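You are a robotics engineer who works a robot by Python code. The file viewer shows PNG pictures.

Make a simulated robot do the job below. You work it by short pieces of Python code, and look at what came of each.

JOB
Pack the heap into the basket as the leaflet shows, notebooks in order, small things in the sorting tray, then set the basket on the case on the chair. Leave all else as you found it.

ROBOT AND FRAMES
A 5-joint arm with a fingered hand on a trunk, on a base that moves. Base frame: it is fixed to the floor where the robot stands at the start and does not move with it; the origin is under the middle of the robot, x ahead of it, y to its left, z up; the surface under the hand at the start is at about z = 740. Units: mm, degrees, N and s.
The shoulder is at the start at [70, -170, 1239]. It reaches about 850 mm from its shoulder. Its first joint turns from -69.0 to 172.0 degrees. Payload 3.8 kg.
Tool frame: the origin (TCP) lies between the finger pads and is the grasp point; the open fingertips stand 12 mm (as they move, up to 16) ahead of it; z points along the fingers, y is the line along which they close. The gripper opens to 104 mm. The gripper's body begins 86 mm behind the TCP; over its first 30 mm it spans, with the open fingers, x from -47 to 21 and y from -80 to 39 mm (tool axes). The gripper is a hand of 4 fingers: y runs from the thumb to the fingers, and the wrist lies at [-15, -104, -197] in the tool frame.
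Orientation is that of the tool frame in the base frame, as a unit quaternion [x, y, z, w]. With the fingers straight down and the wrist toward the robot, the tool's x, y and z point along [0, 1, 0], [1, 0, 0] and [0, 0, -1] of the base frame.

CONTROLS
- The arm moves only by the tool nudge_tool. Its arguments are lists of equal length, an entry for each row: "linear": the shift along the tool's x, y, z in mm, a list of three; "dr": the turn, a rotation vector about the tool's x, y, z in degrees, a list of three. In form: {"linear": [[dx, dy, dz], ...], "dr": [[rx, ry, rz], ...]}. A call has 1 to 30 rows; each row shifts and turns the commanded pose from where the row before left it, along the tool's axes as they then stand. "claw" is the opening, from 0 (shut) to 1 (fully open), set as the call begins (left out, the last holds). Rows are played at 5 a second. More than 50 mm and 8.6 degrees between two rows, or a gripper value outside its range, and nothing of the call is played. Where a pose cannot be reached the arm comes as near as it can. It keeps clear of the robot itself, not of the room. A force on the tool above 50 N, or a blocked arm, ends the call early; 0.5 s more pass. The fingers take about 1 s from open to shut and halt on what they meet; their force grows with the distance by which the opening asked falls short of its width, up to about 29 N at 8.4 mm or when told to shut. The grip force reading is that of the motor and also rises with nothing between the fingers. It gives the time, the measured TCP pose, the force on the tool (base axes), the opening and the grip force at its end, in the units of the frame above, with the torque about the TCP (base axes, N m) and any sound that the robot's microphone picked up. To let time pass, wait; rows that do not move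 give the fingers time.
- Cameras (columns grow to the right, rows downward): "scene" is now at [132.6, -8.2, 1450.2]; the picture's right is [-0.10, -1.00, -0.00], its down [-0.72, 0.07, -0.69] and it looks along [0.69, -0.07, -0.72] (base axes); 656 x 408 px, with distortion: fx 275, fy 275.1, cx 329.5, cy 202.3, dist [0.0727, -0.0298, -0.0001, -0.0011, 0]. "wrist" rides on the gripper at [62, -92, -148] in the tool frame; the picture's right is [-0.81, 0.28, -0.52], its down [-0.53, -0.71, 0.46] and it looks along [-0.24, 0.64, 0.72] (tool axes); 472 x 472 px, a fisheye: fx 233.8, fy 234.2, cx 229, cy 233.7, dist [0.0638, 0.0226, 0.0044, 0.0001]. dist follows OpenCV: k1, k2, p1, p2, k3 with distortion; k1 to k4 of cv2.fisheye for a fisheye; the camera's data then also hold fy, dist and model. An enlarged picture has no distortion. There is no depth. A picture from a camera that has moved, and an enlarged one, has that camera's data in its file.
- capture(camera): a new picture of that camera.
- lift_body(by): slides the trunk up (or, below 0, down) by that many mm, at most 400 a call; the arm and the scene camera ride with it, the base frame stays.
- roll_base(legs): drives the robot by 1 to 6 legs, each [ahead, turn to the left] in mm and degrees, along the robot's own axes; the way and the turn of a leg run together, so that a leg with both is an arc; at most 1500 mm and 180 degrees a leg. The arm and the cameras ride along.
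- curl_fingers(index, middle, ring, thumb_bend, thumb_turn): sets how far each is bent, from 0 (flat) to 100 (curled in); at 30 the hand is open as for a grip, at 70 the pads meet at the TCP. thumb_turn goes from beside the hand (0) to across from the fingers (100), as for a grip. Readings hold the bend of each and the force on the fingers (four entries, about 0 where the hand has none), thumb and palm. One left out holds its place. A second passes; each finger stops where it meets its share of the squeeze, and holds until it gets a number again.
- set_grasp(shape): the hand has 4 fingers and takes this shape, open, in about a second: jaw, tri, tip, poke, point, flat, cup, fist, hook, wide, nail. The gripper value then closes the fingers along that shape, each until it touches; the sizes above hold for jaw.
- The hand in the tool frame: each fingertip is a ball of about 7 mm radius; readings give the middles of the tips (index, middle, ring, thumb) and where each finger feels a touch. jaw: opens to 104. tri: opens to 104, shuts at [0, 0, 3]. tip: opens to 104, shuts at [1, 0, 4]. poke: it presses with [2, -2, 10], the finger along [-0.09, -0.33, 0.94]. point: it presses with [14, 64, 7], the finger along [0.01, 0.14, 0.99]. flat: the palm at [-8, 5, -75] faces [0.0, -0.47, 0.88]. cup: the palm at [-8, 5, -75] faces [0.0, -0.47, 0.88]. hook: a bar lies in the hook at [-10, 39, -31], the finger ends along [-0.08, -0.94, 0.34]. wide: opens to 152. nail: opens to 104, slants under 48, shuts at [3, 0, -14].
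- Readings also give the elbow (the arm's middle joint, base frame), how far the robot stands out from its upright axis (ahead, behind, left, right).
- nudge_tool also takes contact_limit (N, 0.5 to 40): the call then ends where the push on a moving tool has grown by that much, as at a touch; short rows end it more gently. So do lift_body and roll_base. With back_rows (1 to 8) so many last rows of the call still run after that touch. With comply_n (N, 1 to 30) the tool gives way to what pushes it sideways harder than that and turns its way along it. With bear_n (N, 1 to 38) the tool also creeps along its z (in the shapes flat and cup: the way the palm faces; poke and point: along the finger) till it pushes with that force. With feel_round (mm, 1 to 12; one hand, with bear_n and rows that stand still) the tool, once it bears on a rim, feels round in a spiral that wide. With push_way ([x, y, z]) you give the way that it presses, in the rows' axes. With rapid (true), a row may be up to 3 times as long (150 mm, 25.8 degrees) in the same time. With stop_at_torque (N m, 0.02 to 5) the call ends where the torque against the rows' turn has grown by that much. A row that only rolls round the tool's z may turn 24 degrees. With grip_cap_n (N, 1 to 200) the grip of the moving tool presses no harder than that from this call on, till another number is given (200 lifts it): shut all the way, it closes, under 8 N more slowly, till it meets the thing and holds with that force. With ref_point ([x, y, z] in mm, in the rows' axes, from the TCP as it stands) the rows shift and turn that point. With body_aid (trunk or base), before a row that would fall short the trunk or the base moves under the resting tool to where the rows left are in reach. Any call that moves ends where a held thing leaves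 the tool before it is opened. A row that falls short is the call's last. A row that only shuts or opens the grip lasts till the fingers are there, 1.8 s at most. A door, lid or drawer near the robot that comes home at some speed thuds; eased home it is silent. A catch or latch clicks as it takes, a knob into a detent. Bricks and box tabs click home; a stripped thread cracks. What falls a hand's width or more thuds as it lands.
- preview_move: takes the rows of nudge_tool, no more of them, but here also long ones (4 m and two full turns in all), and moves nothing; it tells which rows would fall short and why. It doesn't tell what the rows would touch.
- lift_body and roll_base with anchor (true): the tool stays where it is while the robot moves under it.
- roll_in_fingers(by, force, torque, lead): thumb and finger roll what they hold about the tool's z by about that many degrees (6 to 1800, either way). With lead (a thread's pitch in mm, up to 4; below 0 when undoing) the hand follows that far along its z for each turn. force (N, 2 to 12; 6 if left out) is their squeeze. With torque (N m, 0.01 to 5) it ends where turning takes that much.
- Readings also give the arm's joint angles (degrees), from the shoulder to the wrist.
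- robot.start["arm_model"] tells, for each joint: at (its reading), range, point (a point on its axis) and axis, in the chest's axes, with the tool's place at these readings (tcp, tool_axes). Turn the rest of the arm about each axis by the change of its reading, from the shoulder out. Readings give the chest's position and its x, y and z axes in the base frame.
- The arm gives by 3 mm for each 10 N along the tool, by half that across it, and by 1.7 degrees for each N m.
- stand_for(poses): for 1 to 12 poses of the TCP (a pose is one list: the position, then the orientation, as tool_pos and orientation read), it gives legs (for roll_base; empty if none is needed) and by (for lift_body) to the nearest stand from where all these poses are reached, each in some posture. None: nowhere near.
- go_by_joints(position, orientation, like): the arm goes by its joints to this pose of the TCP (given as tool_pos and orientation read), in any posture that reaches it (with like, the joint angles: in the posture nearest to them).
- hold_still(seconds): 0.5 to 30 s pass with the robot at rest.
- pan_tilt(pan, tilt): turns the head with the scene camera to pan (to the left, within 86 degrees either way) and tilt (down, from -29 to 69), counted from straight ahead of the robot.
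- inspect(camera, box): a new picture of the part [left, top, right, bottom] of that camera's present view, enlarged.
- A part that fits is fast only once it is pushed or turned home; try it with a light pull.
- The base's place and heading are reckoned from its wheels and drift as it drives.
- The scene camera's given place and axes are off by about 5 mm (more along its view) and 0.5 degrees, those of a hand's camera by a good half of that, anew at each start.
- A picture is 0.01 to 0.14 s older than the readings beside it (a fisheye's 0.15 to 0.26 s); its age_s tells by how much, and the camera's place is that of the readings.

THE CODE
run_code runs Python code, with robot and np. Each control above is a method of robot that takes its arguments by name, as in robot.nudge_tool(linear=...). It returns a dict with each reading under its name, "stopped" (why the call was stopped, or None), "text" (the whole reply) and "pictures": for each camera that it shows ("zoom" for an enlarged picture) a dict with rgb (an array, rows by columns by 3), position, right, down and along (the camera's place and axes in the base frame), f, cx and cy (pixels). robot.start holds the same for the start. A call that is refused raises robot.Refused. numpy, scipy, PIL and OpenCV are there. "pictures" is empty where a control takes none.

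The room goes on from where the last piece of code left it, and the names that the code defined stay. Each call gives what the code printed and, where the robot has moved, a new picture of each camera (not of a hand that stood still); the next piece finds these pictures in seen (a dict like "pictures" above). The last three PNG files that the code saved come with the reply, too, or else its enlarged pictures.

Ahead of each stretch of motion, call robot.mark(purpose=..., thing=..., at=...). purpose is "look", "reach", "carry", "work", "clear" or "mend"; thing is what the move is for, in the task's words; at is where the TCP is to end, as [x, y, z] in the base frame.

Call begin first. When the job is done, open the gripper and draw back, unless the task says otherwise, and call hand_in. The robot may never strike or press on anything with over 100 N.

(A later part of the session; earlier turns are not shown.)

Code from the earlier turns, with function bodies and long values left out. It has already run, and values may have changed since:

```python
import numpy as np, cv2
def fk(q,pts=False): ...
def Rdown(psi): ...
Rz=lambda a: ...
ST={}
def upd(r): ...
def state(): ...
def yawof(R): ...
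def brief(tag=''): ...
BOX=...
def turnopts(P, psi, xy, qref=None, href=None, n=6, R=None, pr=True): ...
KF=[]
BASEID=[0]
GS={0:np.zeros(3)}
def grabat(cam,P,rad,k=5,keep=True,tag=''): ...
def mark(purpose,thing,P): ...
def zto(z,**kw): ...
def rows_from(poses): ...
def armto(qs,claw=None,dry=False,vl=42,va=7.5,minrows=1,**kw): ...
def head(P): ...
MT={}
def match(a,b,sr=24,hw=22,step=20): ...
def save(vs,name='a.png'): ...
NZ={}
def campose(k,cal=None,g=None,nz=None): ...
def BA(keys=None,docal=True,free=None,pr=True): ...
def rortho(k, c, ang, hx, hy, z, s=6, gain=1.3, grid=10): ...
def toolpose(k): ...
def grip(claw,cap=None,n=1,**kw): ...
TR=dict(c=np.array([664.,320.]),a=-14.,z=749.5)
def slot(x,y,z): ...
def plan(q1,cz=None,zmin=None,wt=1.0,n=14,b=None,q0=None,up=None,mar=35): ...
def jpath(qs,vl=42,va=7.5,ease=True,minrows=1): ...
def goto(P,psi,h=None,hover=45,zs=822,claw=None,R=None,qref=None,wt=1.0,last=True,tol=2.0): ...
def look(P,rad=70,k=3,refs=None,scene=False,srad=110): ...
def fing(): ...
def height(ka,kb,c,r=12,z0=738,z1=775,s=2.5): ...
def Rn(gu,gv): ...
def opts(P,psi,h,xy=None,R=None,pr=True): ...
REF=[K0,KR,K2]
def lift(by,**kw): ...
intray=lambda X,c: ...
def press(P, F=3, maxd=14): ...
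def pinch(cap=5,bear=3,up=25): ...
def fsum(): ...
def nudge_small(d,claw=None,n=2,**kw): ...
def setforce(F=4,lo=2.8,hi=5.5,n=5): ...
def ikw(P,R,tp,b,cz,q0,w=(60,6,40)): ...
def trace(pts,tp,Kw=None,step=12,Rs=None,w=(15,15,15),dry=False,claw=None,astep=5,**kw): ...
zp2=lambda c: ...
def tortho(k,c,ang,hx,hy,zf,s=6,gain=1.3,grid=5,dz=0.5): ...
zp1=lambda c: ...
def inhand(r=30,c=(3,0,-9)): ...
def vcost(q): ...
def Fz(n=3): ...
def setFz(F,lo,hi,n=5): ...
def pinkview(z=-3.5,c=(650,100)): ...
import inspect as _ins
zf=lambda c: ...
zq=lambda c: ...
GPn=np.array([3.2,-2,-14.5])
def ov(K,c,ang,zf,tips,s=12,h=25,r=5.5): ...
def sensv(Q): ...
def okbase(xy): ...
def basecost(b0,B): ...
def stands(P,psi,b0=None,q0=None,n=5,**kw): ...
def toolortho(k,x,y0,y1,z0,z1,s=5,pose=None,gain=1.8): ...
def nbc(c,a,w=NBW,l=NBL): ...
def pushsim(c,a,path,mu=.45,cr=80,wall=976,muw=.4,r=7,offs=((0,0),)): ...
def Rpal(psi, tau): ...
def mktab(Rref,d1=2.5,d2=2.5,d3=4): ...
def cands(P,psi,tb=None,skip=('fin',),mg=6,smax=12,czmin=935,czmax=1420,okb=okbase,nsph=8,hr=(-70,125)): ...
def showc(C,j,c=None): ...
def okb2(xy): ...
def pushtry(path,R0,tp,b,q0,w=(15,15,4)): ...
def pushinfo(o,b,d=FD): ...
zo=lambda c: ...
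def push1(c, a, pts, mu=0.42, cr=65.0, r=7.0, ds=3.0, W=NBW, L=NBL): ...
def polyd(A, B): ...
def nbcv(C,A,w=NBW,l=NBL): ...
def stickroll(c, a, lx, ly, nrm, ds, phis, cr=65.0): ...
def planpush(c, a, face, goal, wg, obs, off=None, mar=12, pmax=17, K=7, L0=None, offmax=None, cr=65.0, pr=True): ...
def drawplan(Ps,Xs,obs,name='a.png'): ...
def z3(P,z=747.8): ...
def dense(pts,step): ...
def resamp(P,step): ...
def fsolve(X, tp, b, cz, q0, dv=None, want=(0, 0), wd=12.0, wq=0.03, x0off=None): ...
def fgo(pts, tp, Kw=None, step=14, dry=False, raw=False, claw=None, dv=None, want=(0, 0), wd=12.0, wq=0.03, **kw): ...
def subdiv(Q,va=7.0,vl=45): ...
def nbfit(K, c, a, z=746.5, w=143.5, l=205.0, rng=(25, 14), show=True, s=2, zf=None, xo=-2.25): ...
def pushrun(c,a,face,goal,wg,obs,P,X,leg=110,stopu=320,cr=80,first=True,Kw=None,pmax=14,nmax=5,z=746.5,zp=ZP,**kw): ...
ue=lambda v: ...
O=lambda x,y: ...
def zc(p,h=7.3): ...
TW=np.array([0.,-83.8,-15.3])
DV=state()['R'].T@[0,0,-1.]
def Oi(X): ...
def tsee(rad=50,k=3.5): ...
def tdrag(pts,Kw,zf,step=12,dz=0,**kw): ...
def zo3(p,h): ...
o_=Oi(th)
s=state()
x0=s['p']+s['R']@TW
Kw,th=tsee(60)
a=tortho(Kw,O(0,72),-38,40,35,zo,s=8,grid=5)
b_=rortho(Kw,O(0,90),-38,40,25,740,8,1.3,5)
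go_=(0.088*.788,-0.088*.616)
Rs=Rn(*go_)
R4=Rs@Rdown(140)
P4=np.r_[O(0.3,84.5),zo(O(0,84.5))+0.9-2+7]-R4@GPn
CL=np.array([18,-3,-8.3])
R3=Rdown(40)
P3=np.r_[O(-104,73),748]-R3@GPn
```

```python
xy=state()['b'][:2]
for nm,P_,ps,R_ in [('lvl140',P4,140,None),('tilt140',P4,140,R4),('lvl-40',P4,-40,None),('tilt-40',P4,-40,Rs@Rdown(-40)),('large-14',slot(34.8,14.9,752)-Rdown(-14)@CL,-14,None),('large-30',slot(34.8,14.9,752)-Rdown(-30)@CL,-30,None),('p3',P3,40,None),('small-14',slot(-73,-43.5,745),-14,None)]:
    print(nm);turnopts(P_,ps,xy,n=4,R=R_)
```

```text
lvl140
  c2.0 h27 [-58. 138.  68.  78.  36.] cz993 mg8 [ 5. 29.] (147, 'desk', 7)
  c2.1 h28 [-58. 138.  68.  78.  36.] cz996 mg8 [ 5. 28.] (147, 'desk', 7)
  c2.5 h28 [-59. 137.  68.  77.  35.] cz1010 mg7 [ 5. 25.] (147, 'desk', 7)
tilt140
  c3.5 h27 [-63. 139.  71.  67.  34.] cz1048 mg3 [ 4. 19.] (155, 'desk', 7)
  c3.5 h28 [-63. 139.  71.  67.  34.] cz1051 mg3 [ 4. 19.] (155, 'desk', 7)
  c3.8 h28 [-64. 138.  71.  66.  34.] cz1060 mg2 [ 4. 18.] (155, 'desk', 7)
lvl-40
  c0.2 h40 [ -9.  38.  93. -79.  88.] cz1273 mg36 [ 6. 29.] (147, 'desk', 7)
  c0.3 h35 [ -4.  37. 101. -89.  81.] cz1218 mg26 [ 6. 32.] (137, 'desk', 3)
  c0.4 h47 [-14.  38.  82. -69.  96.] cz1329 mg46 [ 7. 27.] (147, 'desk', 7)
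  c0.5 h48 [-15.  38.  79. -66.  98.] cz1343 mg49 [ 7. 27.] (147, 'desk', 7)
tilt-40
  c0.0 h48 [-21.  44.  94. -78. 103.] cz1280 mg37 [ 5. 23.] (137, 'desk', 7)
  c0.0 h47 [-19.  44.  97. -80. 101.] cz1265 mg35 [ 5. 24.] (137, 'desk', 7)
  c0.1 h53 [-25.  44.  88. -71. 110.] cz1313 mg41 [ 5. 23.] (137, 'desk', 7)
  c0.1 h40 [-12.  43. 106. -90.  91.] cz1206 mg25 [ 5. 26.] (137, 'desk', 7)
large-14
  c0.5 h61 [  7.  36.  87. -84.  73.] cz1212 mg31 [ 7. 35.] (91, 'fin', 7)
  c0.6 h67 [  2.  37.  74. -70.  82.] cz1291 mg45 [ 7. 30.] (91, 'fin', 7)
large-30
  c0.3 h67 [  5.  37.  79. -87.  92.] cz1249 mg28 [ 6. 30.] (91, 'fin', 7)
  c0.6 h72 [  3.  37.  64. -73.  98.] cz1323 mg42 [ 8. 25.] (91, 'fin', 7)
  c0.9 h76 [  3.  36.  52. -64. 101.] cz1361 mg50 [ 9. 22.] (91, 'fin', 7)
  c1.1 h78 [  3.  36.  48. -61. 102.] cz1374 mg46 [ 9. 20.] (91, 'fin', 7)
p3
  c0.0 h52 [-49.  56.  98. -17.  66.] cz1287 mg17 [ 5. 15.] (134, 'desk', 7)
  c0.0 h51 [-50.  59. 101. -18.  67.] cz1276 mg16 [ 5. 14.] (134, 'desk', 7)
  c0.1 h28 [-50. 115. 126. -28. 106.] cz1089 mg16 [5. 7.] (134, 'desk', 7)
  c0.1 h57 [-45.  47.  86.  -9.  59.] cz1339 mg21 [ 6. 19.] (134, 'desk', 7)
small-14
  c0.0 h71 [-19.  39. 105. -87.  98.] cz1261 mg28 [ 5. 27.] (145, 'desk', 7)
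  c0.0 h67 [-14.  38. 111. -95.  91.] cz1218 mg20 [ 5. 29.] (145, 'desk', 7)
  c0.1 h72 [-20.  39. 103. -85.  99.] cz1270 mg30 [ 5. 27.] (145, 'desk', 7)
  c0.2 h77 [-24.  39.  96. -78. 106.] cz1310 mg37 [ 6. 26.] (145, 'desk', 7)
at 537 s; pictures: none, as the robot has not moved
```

```python
R4=Rs@Rdown(-40);P4=np.r_[O(0.3,84.5),zo(O(0,84.5))+0.9-2+7]-R4@GPn
o=opts(P4,-40,62.2,R=R4)[0];opts(slot(34.8,14.9,752)-Rdown(-25)@[-12,-3,-8.3],-25,62.2)
mark('reach','paper clip',P4)
lift(12,contact_limit=8)
lift(max(o['cz']+50-state()['cz'],45))
upd(robot.set_grasp(shape='nail'))
HELD=[[0,20,-10,25],[-15,0,-45,25]]
def swing(q,zmin=None,claw=None,wt=1.0,**kw):
    W=plan(q,zmin=zmin,wt=wt);s=state();Qp=jpath(np.vstack([s['q'],W]));lin,dr=rows_from([fk(x) for x in Qp]);t=robot.preview_move(linear=lin[:30],dr=dr[:30])['text']
    if not t.startswith('every row'): print('PREVIEW',t[:300]);assert kw.pop('force',False)
    kw.pop('force',None);return armto(W,claw=claw,**kw)
swing(o['q'],zmin=795,claw=0.18);brief()
zto(P4[2]+20);brief();fing()
Kw=look(np.r_[O(0,75),755],rad=45,k=4)
save([ov(Kw,O(0,77),52,lambda c:zo(c)+.4,[[4.3,8.4,-14.5],[2.2,-12.4,-15.5],GPn],s=10,h=35)],'a.png')
```

```text
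h62 [-30  43  75 -60 119] cz1364 mg36 s7/24 cl137
  h62 [  18   38   91 -104   77] cz1118 mg11 s9/53 cl65
rows 14 z 796..856 tilt max 6 clear (56, 'desk', 11)
 stop: None p [636.6   3.7 796.7] yaw -39.9 z [ 4. -3.] b [ 46.2 145.1  62.2] cz 1413.6 q [-30.6  42.6  75.5 -60.5 119.6] F [-0.9, 0.6, 0.1] w 18.6 gf 0.1 
 stop: None p [637.1   2.2 768.1] yaw -39.9 z [ 3.8 -3.2] b [ 45.3 144.6  62.2] cz 1384.8 q [-30.5  42.6  75.2 -60.3 119.4] F [0.3, 0.4, -1.1] w 18.6 gf 0.1 
  ff [0.0, 0.0, 0.1, 0.1, 0.0, 0.1] touch None tips [2.9, 16.6, -13.9] [1.8, -17.1, -15.0]
look [0, 0, 0] G [1.67, -0.89, -0.48] nz [0. 0. 0.] tool [636.9   4.4 767.5] -39.8
tip local [ 9.8 -8.5] bottom rel 19.194828774191706
tip local [ 8.3 12.4] bottom rel 20.217019004397343
tip local [9.  1.9] bottom rel 19.203986359343276
at 546 s; pictures: scene, wrist, a.png
```

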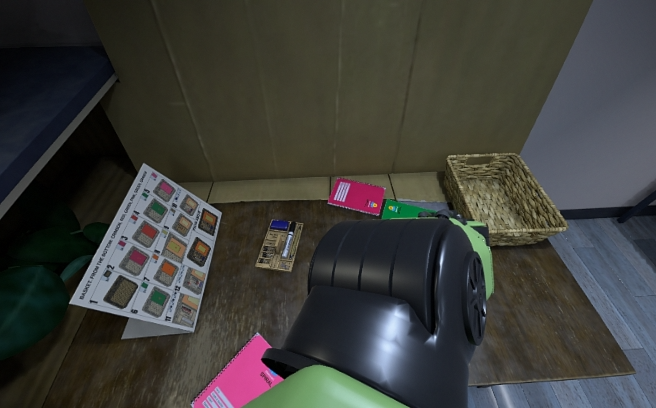

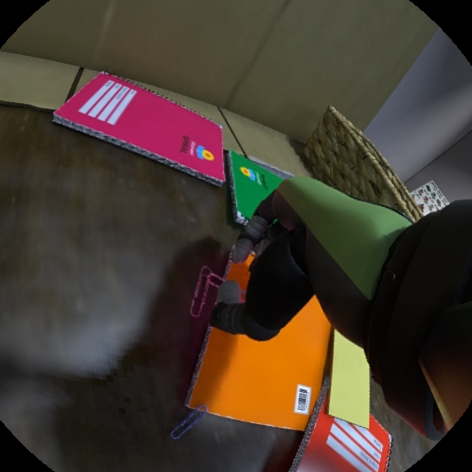

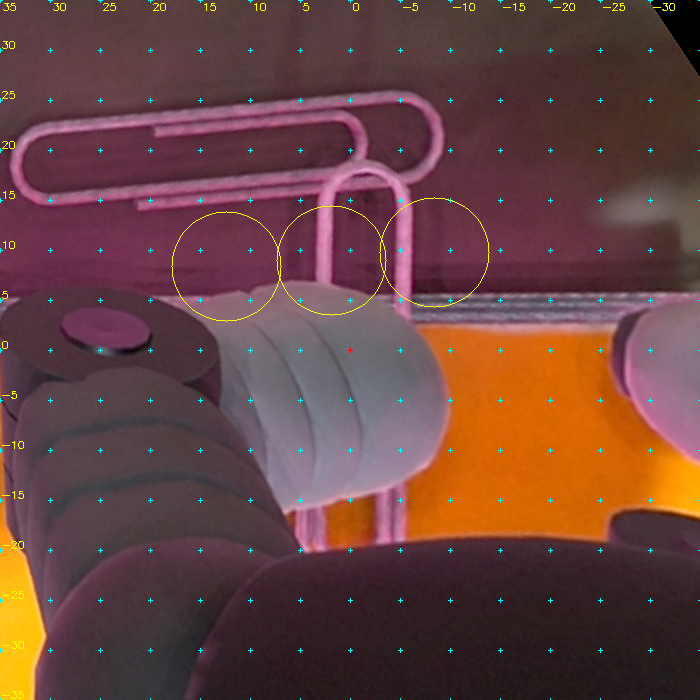

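```python
Kw2=look(np.r_[O(0,120),745],rad=190,k=2)
print(Kw2['i'],[(k['i'],height(k,Kw2,O(-20,89.5),r=9,z0=732,z1=765),height(k,Kw2,O(-66,-66+30),r=12,z0=738,z1=765)) for k in KF[-8:-2]])
a=ov(Kw2,O(0,77),52,lambda c:zo(c)+.4,[[4.3,8.4,-14.5],[2.2,-12.4,-15.5],GPn],s=8,h=35)
save([a,rortho(Kw2,O(0,90),52,35,35,740,8,1.3,5)],'a.png')
```

```text
look [39, 10, 14] G [1.7, -0.96, -0.48] nz [ 0.7 -2.  -0.7] tool [637.5   3.2 766.1] -39.8
95 [(88, (753.5, 0.07), (739.0, 0.0)), (89, (734.4, -0.1), (739.0, 0.0)), (90, (737.9, 0.23), (748.2, 0.55)), (91, (733.0, 0.0), (739.0, 0.0)), (92, (738.9, 0.73), (739.0, 0.0)), (93, (737.3, 0.73), (739.0, 0.0))]
tip local [ 9.1 -9.8] bottom rel 17.646388948751337
tip local [ 7.6 11.1] bottom rel 18.75704107882666
tip local [8.3 0.6] bottom rel 17.699599396362714
at 546 s; pictures: a.png
```

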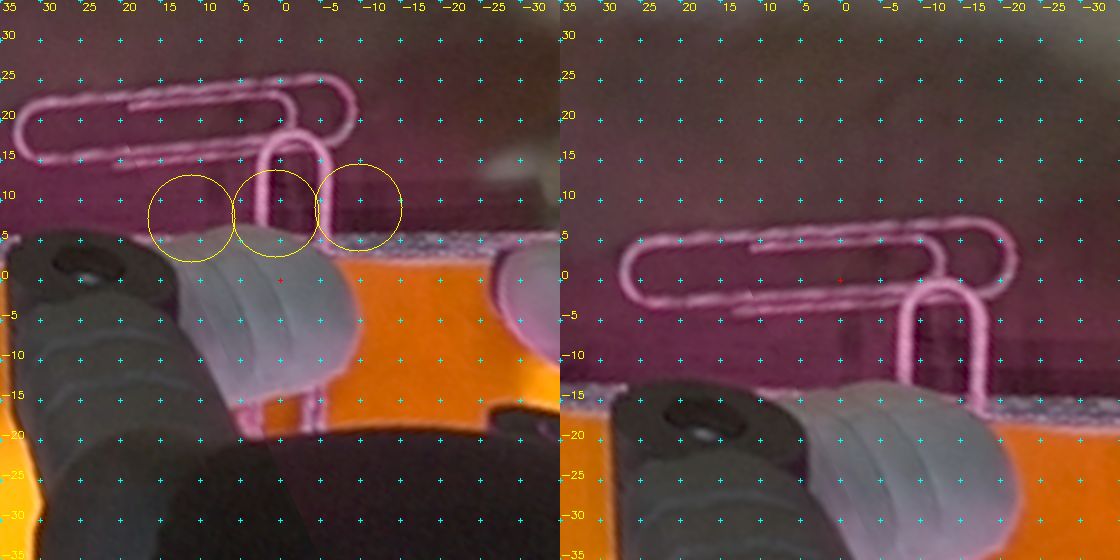

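```python
SLP=GPn.copy()
nudge_small(Rz(52)@[1.4,-2.8,0],n=1)
lift(-20.8,contact_limit=2);brief();fing()
Kw=look(np.r_[O(0,80),755],rad=25,k=4)
a=ov(Kw,O(0,77),52,lambda c:zo(c)+.4,[[4.3,8.4,-14.5],[2.2,-12.4,-15.5],GPn],s=10,h=25)
save([a],'a.png')
```

```text
stop: None p [639.6   1.5 746.4] yaw -39.9 z [ 3.8 -3.2] b [ 45.8 144.6  62.2] cz 1364.0 q [-30.   42.6  74.2 -59.6 119.1] F [0.4, -0.3, 1.3] w 18.6 gf 0.0 
  ff [0.1, 0.0, 0.0, 0.0, 0.0, 0.0] touch None tips [2.9, 16.6, -13.9] [1.8, -17.1, -15.0]
look [0, 0, 0] G [1.7, -0.96, -0.48] nz [0. 0. 0.] tool [641.5   2.2 745.6] -39.8
tip local [ 10.8 -13.5] bottom rel -3.170525795837989
tip local [9.3 7.4] bottom rel -2.1613863789813195
tip local [10.  -3.1] bottom rel -3.1680365415331835
at 549 s; pictures: scene, wrist, a.png
```

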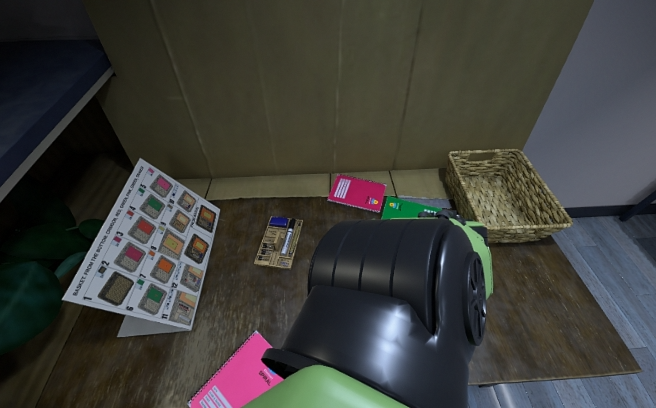

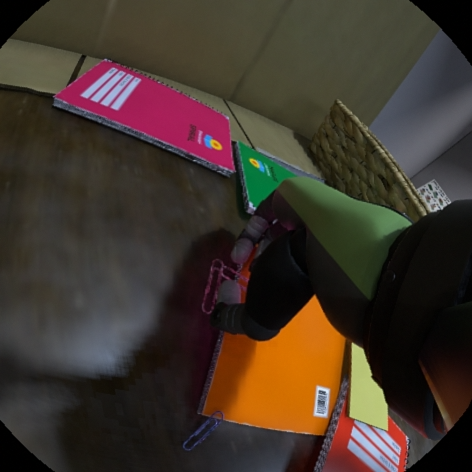

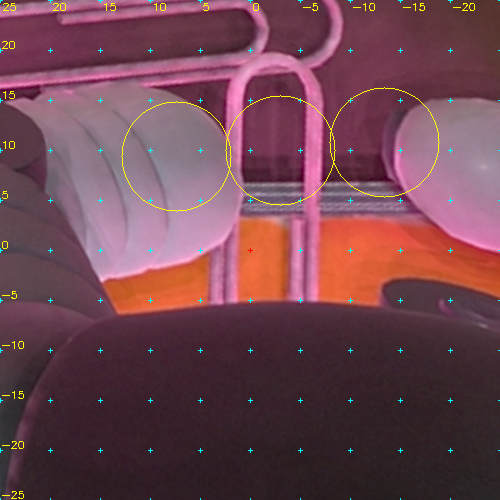

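```python
grip(0,cap=2,n=7);brief();fing()
v0=inhand(35)
mark('carry','paper clip',slot(34.8,30,745))
if ST['r']['finger forces'][0]>0.8 and ST['r']['finger forces'][4]>0.8:
    lift(25,contact_limit=8);brief();fing()
save([v0,inhand(45,c=(-8,0,-9))],'a.png')
```

```text
stop: None p [639.5   1.5 746.6] yaw -39.9 z [ 3.8 -3.2] b [ 45.6 144.6  62.2] cz 1364.1 q [-30.   42.6  74.2 -59.6 119.1] F [0.5, -0.4, 0.1] w 4.4 gf 1.7 
  ff [2.3, 0.0, 0.0, 0.1, 2.3, 0.0] touch [[1.6, 3.2, -9.2], None, None, [0.4, -8.4, -7.8]] tips [4.1, 8.0, -13.1] [1.8, -13.5, -14.4]
 stop: None p [640.1   2.3 770.3] yaw -39.8 z [ 4.1 -3.2] b [ 45.5 144.9  62.2] cz 1386.9 q [-30.4  42.8  74.8 -60.  119.4] F [0.1, 0.2, 0.2] w 4.4 gf 2.1 
  ff [2.3, 0.0, 0.0, 0.0, 2.0, 0.1] touch [[2.6, 2.2, -9.2], None, None, [0.8, -7.7, -8.1]] tips [4.1, 8.0, -13.1] [1.8, -13.5, -14.4]
at 557 s; pictures: scene, wrist, a.png
```

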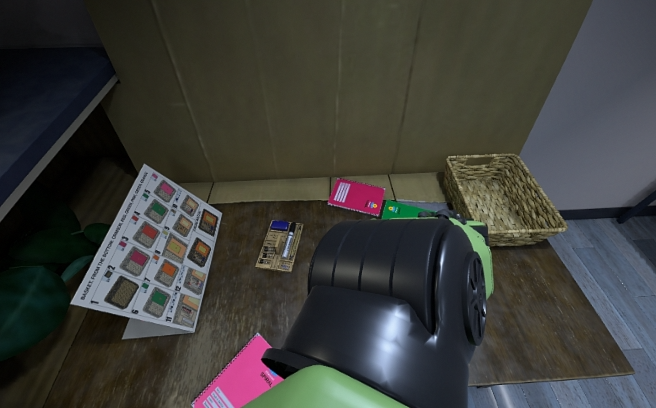

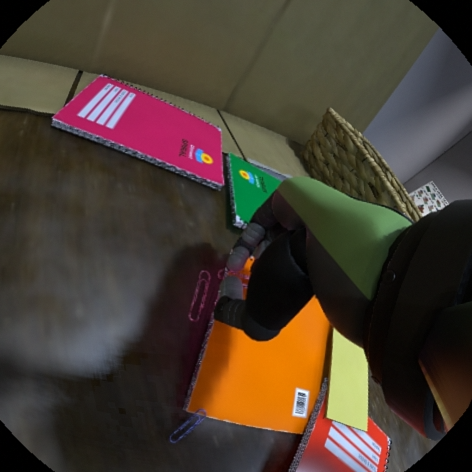

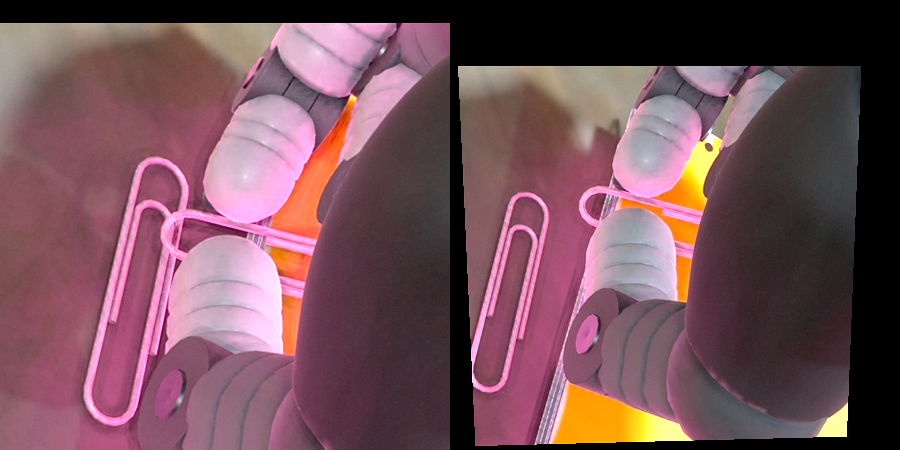

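```python
CL=np.array([-11,-2.7,-8.5]);R=Rdown(-22);P=slot(34.8,14.9,754)-R@CL
HELD=[[0,20,-10,22],[-25,0,-20,22]]
mark('carry','paper clip',P)
goto(P,-22,h=71,hover=25,zs=800,qref=[0,37,68,-70,90]);fing()
Kw=look(slot(35,15,749),rad=70)
pt,Rt=toolpose(Kw);print('clip in tray frame',Rz(-TR['a'])@(pt+Rt@CL-np.r_[TR['c'],0]))
save([rortho(Kw,slot(34.8,14.9,0),TR['a'],35,48,749.5,6,1.5,5),rortho(Kw,slot(34.8,14.9,0),TR['a'],35,48,(pt+Rt@CL)[2],6,1.5,5)],'a.png')
```

```text
rows 8 z 800..868 tilt max 5 clear (56, 'fin', 11)
goto stop: None p [707.  333.7 772.8] yaw -22.0 z [0.2 0.2] b [ 45.4 144.   71. ] cz 1321.1 q [  5.7  37.2  66.5 -72.7  89. ] F [-0.2, 0.6, -1.1] w 4.4 gf 1.8 
  ff [2.4, 0.0, 0.0, 0.0, 1.9, 0.0] touch [[2.2, 2.6, -8.8], None, None, [0.8, -8.3, -7.8]] tips [4.1, 8.0, -13.1] [1.8, -13.5, -14.4]
look [0, 1, 0] G [16.19, -14.18, 0.62] nz [-0.  0. -0.] tool [714.6 332.8 770.9] -20.9
clip in tray frame [ 43.6  15.9 779.4]
at 563 s; pictures: scene, wrist, a.png
```

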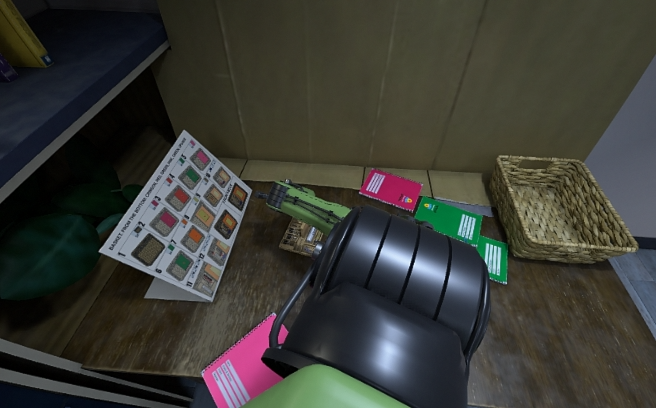

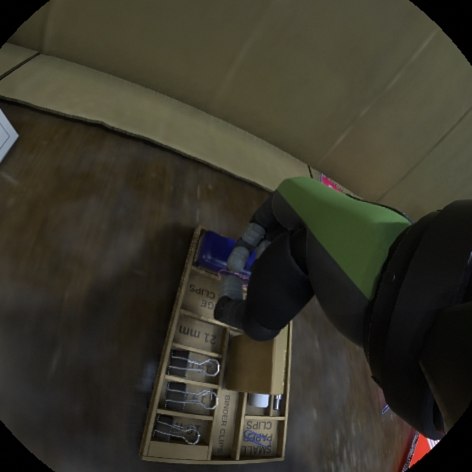

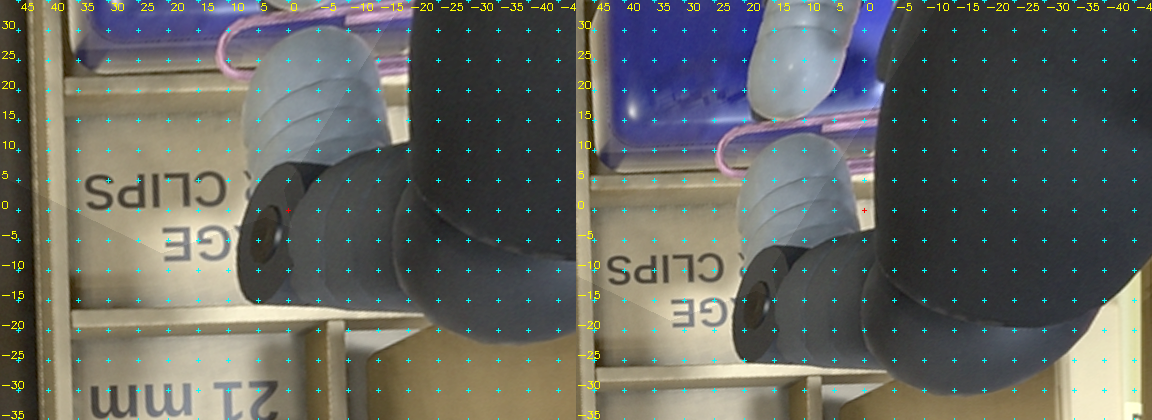

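```python
SLP=CL.copy()
nudge_small(Rz(TR['a'])@[-9,2,0],n=1)
lift(753.5-(state()['p']+state()['R']@CL)[2],contact_limit=2);brief();fing()
Kw=look(slot(35,15,749),rad=60);pt,Rt=toolpose(Kw);print(Rz(-TR['a'])@(pt+Rt@CL-np.r_[TR['c'],0]))
save([rortho(Kw,slot(34.8,14.9,0),TR['a'],35,48,751,7,1.5,5)],'a.png')
```

```text
stop: the force on the tool changed by as much as was asked; the commanded pose is now the measured one p [707.  337.  748.9] yaw -20.8 z [-0.3  0. ] b [ 57.3 132.2  72.1] cz 1297.3 q [  5.2  36.8  68.6 -74.6  89.2] F [0.4, 0.0, 0.9] w 4.3 gf 1.9 
  ff [2.6, 0.1, 0.0, 0.0, 2.2, 0.0] touch [[3.2, 3.7, -8.0], None, None, [1.4, -7.8, -8.7]] tips [4.1, 8.0, -13.1] [1.8, -13.5, -14.4]
look [0, 0, 0] G [16.19, -14.18, 0.62] nz [0. 0. 0.] tool [707.7 337.3 750.9] -21.0
[ 35.8  18.7 759.4]
at 566 s; pictures: scene, wrist, a.png
```

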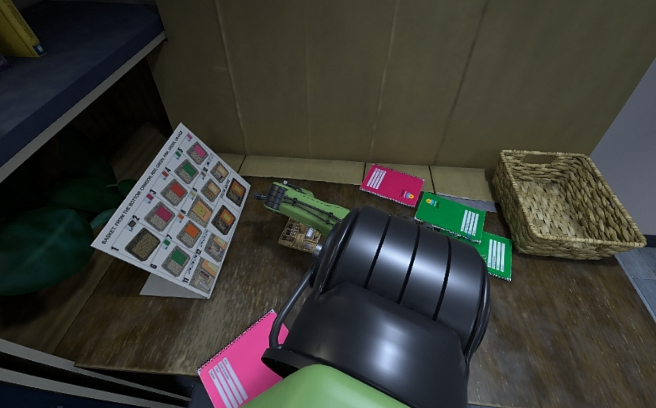

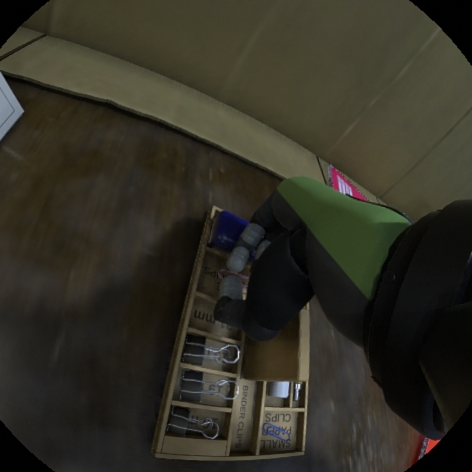

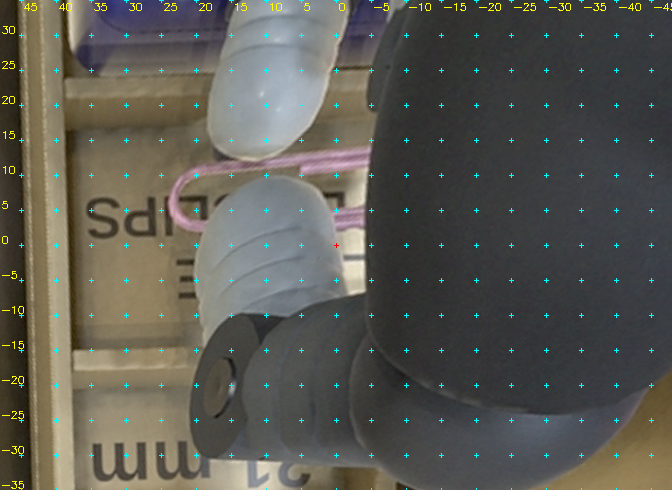

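```python
mark('clear','paper clip',state()['p']+[0,0,60])
grip(0.125,n=3);brief();fing()
lift(70)
def look(P,rad=70,k=3,refs=None,scene=False,srad=110,nmin=6):
    Kw=grabat('wrist',P,rad,k,tag='w');new=[Kw]
    if scene: new.append(grabat('scene',P,srad,5.5,tag='s'))
    n=[match(a,b) for a in (refs or REF) for b in new]
    for k_ in [k_ for k_ in MT if KF[k_[1]]['bid']==BASEID[0]]:
        if len(MT[k_][0])<3: MT.pop(k_)
    keys=[k_ for k_ in MT if KF[k_[1]]['bid']==BASEID[0]]
    free=sorted({k_[1] for k_ in keys})
    if keys and sum(len(MT[k_][0]) for k_ in keys)>=nmin: BA(keys=keys,docal=False,free=free,pr=False)
    for x in new:
        for a in('o','val','obj'): 
            if x['cam']=='wrist': x.pop(a,None)
    print('look',[a[1] if a else 0 for a in n],'G',np.round(GS[BASEID[0]],2).tolist(),'nz',NZ.get(Kw['i'],np.zeros(3))[:3],'tool',toolpose(Kw)[0],'%.1f'%yawof(toolpose(Kw)[1]))
    return new if scene else Kw
k0=list(MT)[-1];print(type(MT[k0]),[np.shape(x) for x in MT[k0]]);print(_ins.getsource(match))
Kw=look(slot(0,0,745),rad=170,k=2.2,scene=True,srad=260)[0]
save([rortho(Kw,slot(34.8,14.9,0),TR['a'],35,48,743,7,1.5,5)],'a.png')
```

```text
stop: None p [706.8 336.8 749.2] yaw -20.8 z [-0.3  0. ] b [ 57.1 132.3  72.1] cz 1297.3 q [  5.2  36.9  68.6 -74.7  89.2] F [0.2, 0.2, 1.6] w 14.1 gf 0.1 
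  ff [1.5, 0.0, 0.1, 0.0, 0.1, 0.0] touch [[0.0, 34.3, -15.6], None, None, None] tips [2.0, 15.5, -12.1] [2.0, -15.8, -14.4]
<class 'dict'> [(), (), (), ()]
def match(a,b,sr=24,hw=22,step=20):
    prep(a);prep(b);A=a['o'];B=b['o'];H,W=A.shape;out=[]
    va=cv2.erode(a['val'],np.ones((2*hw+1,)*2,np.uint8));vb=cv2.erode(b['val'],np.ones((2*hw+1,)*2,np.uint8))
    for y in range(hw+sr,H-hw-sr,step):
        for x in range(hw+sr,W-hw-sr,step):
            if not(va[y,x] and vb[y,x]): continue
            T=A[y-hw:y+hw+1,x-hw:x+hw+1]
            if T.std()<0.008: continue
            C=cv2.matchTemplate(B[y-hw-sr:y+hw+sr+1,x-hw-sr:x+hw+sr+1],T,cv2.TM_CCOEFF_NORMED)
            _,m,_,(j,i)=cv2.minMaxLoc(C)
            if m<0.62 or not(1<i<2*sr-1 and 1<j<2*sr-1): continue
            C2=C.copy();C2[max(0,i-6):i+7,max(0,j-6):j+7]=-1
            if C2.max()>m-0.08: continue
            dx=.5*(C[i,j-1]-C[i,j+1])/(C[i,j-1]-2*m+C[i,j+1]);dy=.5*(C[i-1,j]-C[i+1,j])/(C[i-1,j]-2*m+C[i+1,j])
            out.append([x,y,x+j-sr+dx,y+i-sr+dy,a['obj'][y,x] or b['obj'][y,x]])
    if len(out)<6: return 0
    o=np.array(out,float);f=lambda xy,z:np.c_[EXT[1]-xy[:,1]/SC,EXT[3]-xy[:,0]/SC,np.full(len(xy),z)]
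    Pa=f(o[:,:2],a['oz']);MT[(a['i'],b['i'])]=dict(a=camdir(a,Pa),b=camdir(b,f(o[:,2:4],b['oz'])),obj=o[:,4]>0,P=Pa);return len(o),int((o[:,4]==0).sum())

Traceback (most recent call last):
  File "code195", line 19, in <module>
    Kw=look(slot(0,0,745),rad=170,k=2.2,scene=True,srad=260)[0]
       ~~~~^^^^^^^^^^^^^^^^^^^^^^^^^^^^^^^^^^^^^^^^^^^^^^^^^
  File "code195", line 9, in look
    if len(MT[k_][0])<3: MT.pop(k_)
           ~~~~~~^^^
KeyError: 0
at 569 s; pictures: scene, wrist, 1280_zoom.png, 1281_zoom.png, 1282_zoom.png
```

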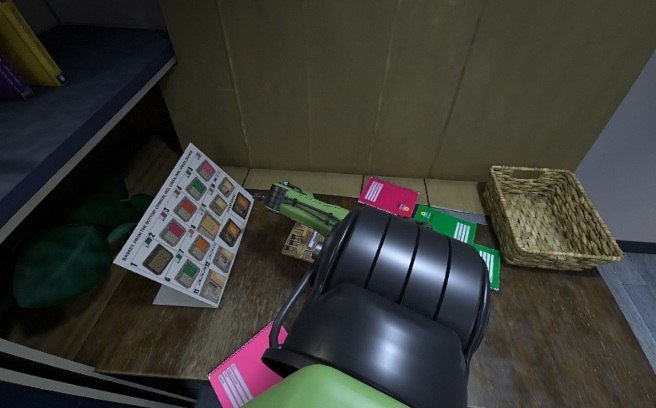

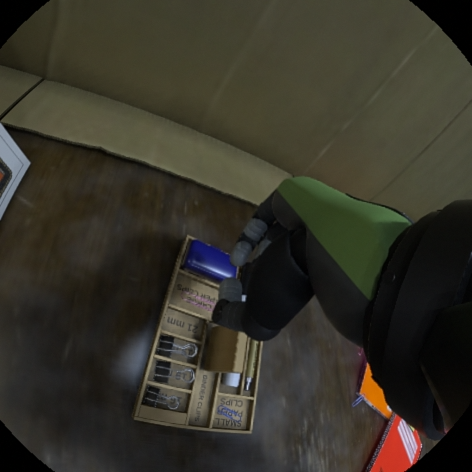

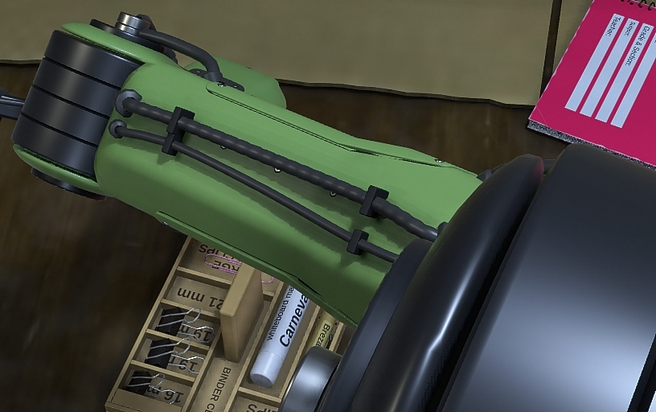

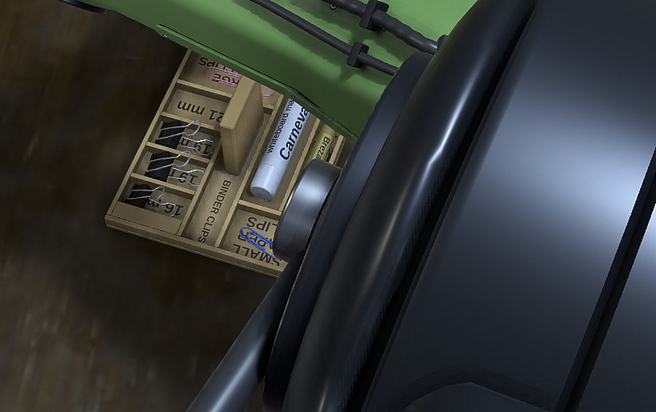

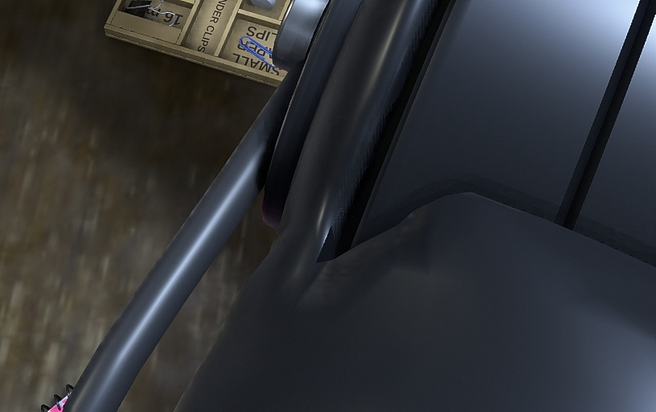

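```python
def look(P,rad=70,k=3,refs=None,scene=False,srad=110,nmin=8):
    Kw=grabat('wrist',P,rad,k,tag='w');new=[Kw]
    if scene: new.append(grabat('scene',P,srad,5.5,tag='s'))
    n=[match(a,b) for a in (refs or REF) for b in new]
    keys=[k_ for k_ in MT if KF[k_[1]]['bid']==BASEID[0]]
    free=sorted({k_[1] for k_ in keys})
    if keys and sum((~MT[k_]['obj']).sum() for k_ in keys)>=nmin: BA(keys=keys,docal=False,free=free,pr=False)
    for x in new:
        for a in('o','val','obj'): x.pop(a,None)
    print('look',[a[1] if a else 0 for a in n],'G',np.round(GS[BASEID[0]],2).tolist(),'nz',NZ.get(Kw['i'],np.zeros(3))[:3],'tool',toolpose(Kw)[0],'%.1f'%yawof(toolpose(Kw)[1]))
    return new if scene else Kw
for k_ in [k_ for k_ in MT if KF[k_[1]]['bid']==BASEID[0]]: print(k_,len(MT[k_]['obj']),(~MT[k_]['obj']).sum())
Kw=look(slot(0,0,745),rad=170,k=2.2);brief()
save([rortho(Kw,slot(34.8,14.9,0),TR['a'],35,48,743,7,1.5,5)],'a.png')
xy=state()['b'][:2]
for h in (72,66,60,55): opts(P3,40,h)
for h in (72,66,60,55): opts(slot(-73,-43.5,745),-14,h)
```

```text
(26, 97) 6 1
(0, 99) 364 345
(0, 100) 322 288
(26, 99) 276 255
(26, 100) 341 302
(2, 99) 152 136
(2, 100) 283 261
look [345, 256, 133] G [2.46, -1.0, -0.63] nz [-0.6  0.3  1.1] tool [700.  335.5 819.9] -22.1
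 stop: None p [700.1 335.  820.1] yaw -22.1 z [-0.6  0.2] b [ 47.  143.9  70.8] cz 1369.1 q [  5.4  36.6  67.8 -74.   89.1] F [0.2, -0.4, 0.6] w 13.0 gf 0.1 
  h60 [-41  41  75  -3  55] cz1378 mg25 s7/28 cl134
  h55 [-46  50  91 -13  61] cz1320 mg20 s5/18 cl134
  h72 [-20  39 104 -86  99] cz1266 mg29 s5/27 cl145
  h66 [-13  38 113 -97  90] cz1204 mg18 s5/29 cl130
  h60 [   0   36  123 -114   77] cz1110 mg1 s8/41 cl28
at 569 s; pictures: a.png
```

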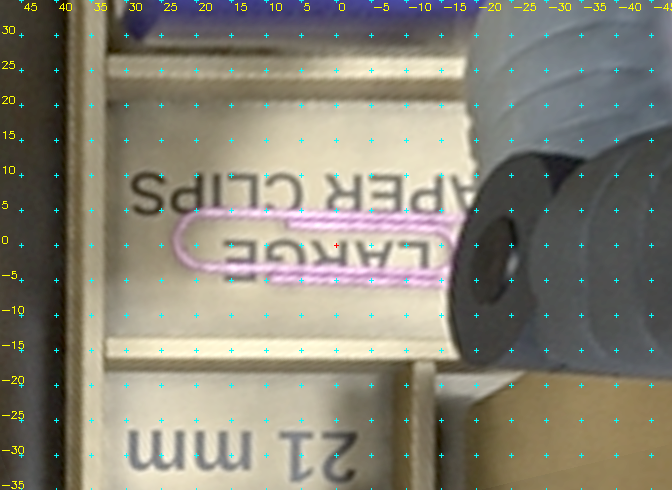

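```python
import inspect as _ins
import time
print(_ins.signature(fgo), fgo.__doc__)
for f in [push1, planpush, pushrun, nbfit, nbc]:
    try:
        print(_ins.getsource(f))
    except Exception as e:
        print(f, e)
brief()
print(BOX)
```

```text
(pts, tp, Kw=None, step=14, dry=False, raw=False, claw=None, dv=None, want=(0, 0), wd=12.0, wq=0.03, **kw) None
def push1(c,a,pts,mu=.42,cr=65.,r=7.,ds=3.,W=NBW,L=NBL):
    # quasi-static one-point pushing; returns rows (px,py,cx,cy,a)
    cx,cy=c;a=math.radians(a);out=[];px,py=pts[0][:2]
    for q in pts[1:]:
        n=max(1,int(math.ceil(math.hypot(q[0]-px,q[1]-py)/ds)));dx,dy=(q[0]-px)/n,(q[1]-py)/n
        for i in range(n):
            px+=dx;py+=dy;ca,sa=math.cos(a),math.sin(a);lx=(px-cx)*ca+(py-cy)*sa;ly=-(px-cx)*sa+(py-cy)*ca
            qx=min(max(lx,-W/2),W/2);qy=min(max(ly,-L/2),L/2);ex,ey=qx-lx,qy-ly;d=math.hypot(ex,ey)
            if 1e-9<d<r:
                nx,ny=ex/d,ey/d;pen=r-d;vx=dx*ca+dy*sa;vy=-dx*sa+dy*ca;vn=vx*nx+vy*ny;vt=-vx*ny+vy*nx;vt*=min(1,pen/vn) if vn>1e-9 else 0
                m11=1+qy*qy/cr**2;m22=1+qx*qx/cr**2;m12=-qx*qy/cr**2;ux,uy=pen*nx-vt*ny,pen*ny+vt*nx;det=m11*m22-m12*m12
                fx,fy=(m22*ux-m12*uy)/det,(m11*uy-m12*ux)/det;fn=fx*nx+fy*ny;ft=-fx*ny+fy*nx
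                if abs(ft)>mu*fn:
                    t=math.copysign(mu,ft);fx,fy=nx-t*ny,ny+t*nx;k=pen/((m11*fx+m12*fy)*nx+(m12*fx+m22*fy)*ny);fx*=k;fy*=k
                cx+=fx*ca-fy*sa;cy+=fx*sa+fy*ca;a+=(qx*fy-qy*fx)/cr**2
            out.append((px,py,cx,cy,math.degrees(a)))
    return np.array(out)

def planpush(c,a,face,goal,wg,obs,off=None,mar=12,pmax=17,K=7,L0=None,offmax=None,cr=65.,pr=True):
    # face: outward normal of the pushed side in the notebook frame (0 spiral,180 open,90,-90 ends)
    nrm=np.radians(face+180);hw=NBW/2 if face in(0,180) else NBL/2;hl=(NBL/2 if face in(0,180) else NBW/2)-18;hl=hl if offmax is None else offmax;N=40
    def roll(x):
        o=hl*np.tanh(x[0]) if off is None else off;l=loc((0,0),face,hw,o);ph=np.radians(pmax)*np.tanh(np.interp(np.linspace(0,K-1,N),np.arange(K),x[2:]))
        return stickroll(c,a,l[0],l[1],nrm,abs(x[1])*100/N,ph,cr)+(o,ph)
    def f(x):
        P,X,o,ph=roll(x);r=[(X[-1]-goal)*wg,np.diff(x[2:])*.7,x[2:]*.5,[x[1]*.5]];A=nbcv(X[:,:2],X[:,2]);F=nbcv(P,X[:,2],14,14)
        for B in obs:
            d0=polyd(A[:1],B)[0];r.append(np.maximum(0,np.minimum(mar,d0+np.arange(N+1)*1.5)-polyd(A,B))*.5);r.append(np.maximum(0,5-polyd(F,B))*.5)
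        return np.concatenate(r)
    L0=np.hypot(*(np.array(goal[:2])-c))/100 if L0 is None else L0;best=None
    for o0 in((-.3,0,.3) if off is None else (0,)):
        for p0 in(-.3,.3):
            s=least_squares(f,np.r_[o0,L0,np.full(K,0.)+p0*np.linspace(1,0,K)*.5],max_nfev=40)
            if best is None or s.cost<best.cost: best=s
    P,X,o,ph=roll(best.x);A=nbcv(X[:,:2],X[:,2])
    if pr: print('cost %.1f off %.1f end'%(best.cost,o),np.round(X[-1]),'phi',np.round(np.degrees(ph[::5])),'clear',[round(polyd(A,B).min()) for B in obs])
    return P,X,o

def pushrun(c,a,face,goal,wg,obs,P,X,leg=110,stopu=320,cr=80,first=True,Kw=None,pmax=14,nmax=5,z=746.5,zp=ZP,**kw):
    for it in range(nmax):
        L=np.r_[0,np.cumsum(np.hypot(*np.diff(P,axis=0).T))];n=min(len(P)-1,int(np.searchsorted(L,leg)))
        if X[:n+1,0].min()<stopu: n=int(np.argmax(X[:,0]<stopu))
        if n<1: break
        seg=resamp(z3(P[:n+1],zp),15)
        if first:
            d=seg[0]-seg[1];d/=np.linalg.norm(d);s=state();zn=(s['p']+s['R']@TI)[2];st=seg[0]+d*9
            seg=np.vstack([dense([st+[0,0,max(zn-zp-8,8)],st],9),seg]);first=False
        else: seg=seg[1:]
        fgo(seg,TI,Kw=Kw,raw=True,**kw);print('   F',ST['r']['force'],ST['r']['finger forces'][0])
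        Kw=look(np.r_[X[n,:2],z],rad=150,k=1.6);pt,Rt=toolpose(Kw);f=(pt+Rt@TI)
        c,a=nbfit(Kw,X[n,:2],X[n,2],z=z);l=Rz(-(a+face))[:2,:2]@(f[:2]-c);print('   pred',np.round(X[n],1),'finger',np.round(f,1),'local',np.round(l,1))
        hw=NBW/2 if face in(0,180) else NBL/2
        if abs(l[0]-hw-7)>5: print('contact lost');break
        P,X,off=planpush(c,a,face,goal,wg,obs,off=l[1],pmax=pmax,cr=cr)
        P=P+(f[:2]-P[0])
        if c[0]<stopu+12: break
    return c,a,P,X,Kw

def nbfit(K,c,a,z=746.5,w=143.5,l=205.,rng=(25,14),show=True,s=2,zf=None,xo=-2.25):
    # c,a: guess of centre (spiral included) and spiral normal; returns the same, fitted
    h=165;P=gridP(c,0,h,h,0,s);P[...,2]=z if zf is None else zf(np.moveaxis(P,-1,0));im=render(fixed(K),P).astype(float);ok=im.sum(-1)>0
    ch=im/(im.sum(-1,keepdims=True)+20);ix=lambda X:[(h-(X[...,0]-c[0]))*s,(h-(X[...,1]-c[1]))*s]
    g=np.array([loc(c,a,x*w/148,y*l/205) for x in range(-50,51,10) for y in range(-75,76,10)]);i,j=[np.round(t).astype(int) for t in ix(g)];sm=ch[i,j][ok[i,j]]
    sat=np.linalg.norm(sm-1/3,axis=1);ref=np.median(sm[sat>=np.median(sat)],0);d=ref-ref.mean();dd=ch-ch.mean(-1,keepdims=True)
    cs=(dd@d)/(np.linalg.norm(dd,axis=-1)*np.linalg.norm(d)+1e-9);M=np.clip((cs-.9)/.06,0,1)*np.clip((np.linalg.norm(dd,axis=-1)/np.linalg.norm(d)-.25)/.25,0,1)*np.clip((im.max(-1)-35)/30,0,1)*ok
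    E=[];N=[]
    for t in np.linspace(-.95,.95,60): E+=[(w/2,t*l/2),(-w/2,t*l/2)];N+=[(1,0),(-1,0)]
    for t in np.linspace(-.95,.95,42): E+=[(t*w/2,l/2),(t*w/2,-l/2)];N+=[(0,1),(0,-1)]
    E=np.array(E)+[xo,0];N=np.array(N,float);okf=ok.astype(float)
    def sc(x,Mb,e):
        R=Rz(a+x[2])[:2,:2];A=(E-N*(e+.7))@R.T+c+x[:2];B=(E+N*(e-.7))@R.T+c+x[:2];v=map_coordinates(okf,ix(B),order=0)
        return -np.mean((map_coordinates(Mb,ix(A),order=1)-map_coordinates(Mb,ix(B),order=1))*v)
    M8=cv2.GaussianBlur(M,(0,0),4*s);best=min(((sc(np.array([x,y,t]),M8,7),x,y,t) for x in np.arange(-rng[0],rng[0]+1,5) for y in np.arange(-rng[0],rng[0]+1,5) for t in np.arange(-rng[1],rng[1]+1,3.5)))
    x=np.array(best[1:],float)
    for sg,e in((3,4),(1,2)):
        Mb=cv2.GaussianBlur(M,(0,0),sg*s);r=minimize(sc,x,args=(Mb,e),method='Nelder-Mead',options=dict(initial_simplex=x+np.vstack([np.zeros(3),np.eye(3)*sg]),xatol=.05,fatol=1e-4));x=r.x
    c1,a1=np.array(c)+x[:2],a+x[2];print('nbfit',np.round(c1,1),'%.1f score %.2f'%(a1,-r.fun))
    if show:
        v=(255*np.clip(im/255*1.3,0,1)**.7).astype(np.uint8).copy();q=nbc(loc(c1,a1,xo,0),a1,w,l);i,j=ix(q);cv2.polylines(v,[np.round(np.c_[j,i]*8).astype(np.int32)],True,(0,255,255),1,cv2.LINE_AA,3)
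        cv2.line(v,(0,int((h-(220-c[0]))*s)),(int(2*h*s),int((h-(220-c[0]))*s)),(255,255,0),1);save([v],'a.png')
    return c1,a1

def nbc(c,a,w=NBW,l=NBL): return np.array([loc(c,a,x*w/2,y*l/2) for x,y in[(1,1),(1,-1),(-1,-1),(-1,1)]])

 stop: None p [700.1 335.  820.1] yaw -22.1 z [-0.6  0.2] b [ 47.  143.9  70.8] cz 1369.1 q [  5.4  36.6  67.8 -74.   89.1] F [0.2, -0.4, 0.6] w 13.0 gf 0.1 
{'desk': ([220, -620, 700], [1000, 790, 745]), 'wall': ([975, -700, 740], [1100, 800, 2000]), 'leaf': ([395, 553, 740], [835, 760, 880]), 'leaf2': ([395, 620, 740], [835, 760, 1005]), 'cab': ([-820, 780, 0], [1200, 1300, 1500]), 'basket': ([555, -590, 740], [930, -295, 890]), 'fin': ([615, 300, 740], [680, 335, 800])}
at 569 s; pictures: none, as the robot has not moved
```

```python
P3=np.array([551.6,60.4,733.5])
mark('reach','small paper clip',P3)
goto(P3,40,h=55,hover=42,zs=822,claw=0.16,qref=[-46,50,91,-13,61])
head([551,30,740])
Kw,Ks=look(np.r_[P3[:2],743],rad=70,k=3,scene=True)
Kz=look(np.r_[P3[:2],743],rad=28,k=5.5)
save([rortho(Kz,P3[:2],40,25,25,743,s=12,grid=5),rortho(Kw,P3[:2],40,75,75,743,s=4,grid=25)])
fing()
```

```text
rows 12 z 822..859 tilt max 2 clear (84, 'desk', 11)
goto stop: None p [551.8  58.7 774.9] yaw 40.1 z [-0.2  0.1] b [ 47.  143.8  55. ] cz 1361.2 q [-46.7  50.4  90.7 -12.1  62. ] F [-0.1, -0.6, -0.4] w 17.8 gf 0.1 
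look [13, 50, 0, 19, 9, 51] G [2.38, -1.06, -0.41] nz [ 0.1  0.  -0.1] tool [550.3  61.2 774.8] 40.3
look [0, 0, 0] G [2.38, -1.06, -0.41] nz [0. 0. 0.] tool [550.1  61.2 774.9] 40.3
  ff [0.1, 0.0, 0.1, 0.1, 0.1, 0.0] touch None tips [3.8, 16.4, -14.0] [2.4, -15.4, -14.6]
at 576 s; pictures: scene, wrist, a.png
```

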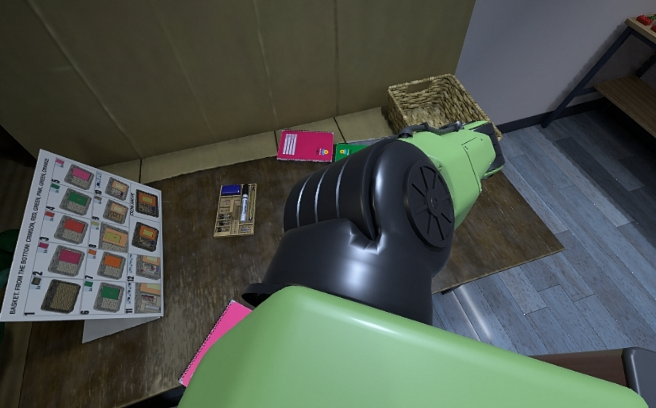

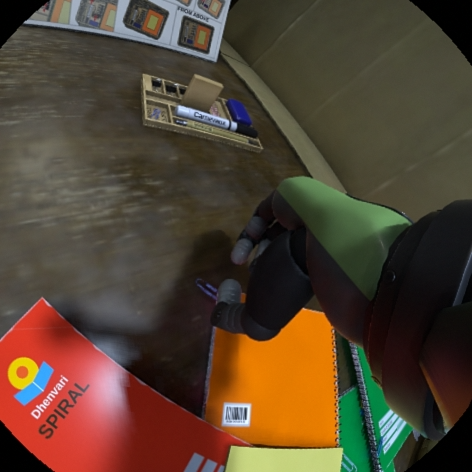

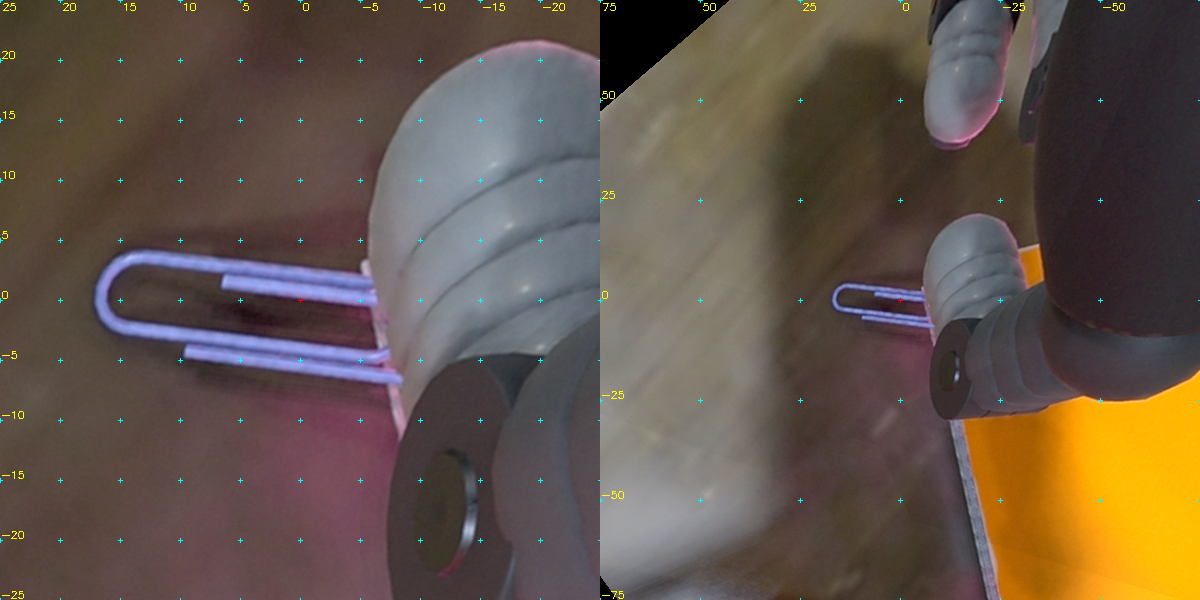

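```python
ks=[k for k in (KF.values() if isinstance(KF,dict) else KF) if k.get('tiles') is not None][-14:]
out=[]
for k in ks:
    im=rortho(k,P3[:2],40,25,25,743,s=6,grid=0)
    print(k['i'],k.get('tag'),np.round(campose(k)[0]),round((im.sum(-1)>0).mean(),2))
    if (im.sum(-1)>0).mean()>.5:
        cv2.putText(im,str(k['i']),(2,14),0,.5,(255,255,0),1);out.append(im)
save(out[-6:])
```

```text
91 w [ 520. -119.  899.] 0.0
92 w [556.  -2. 896.] 0.35
93 w [565.  16. 895.] 0.56
94 w [596. 120. 908.] 0.0
95 w [597. 118. 907.] 1.0
96 w [600. 117. 886.] 0.0
97 w [648. 423. 922.] 0.0
98 w [640. 428. 901.] 0.0
99 w [639. 428. 970.] 0.07
100 s [ 138.  199. 1572.] 0.58
101 w [639. 428. 970.] 0.07
102 w [439.  49. 924.] 1.0
103 s [ 137.  166. 1551.] 1.0
104 w [439.  49. 924.] 1.0
at 576 s; pictures: a.png
```

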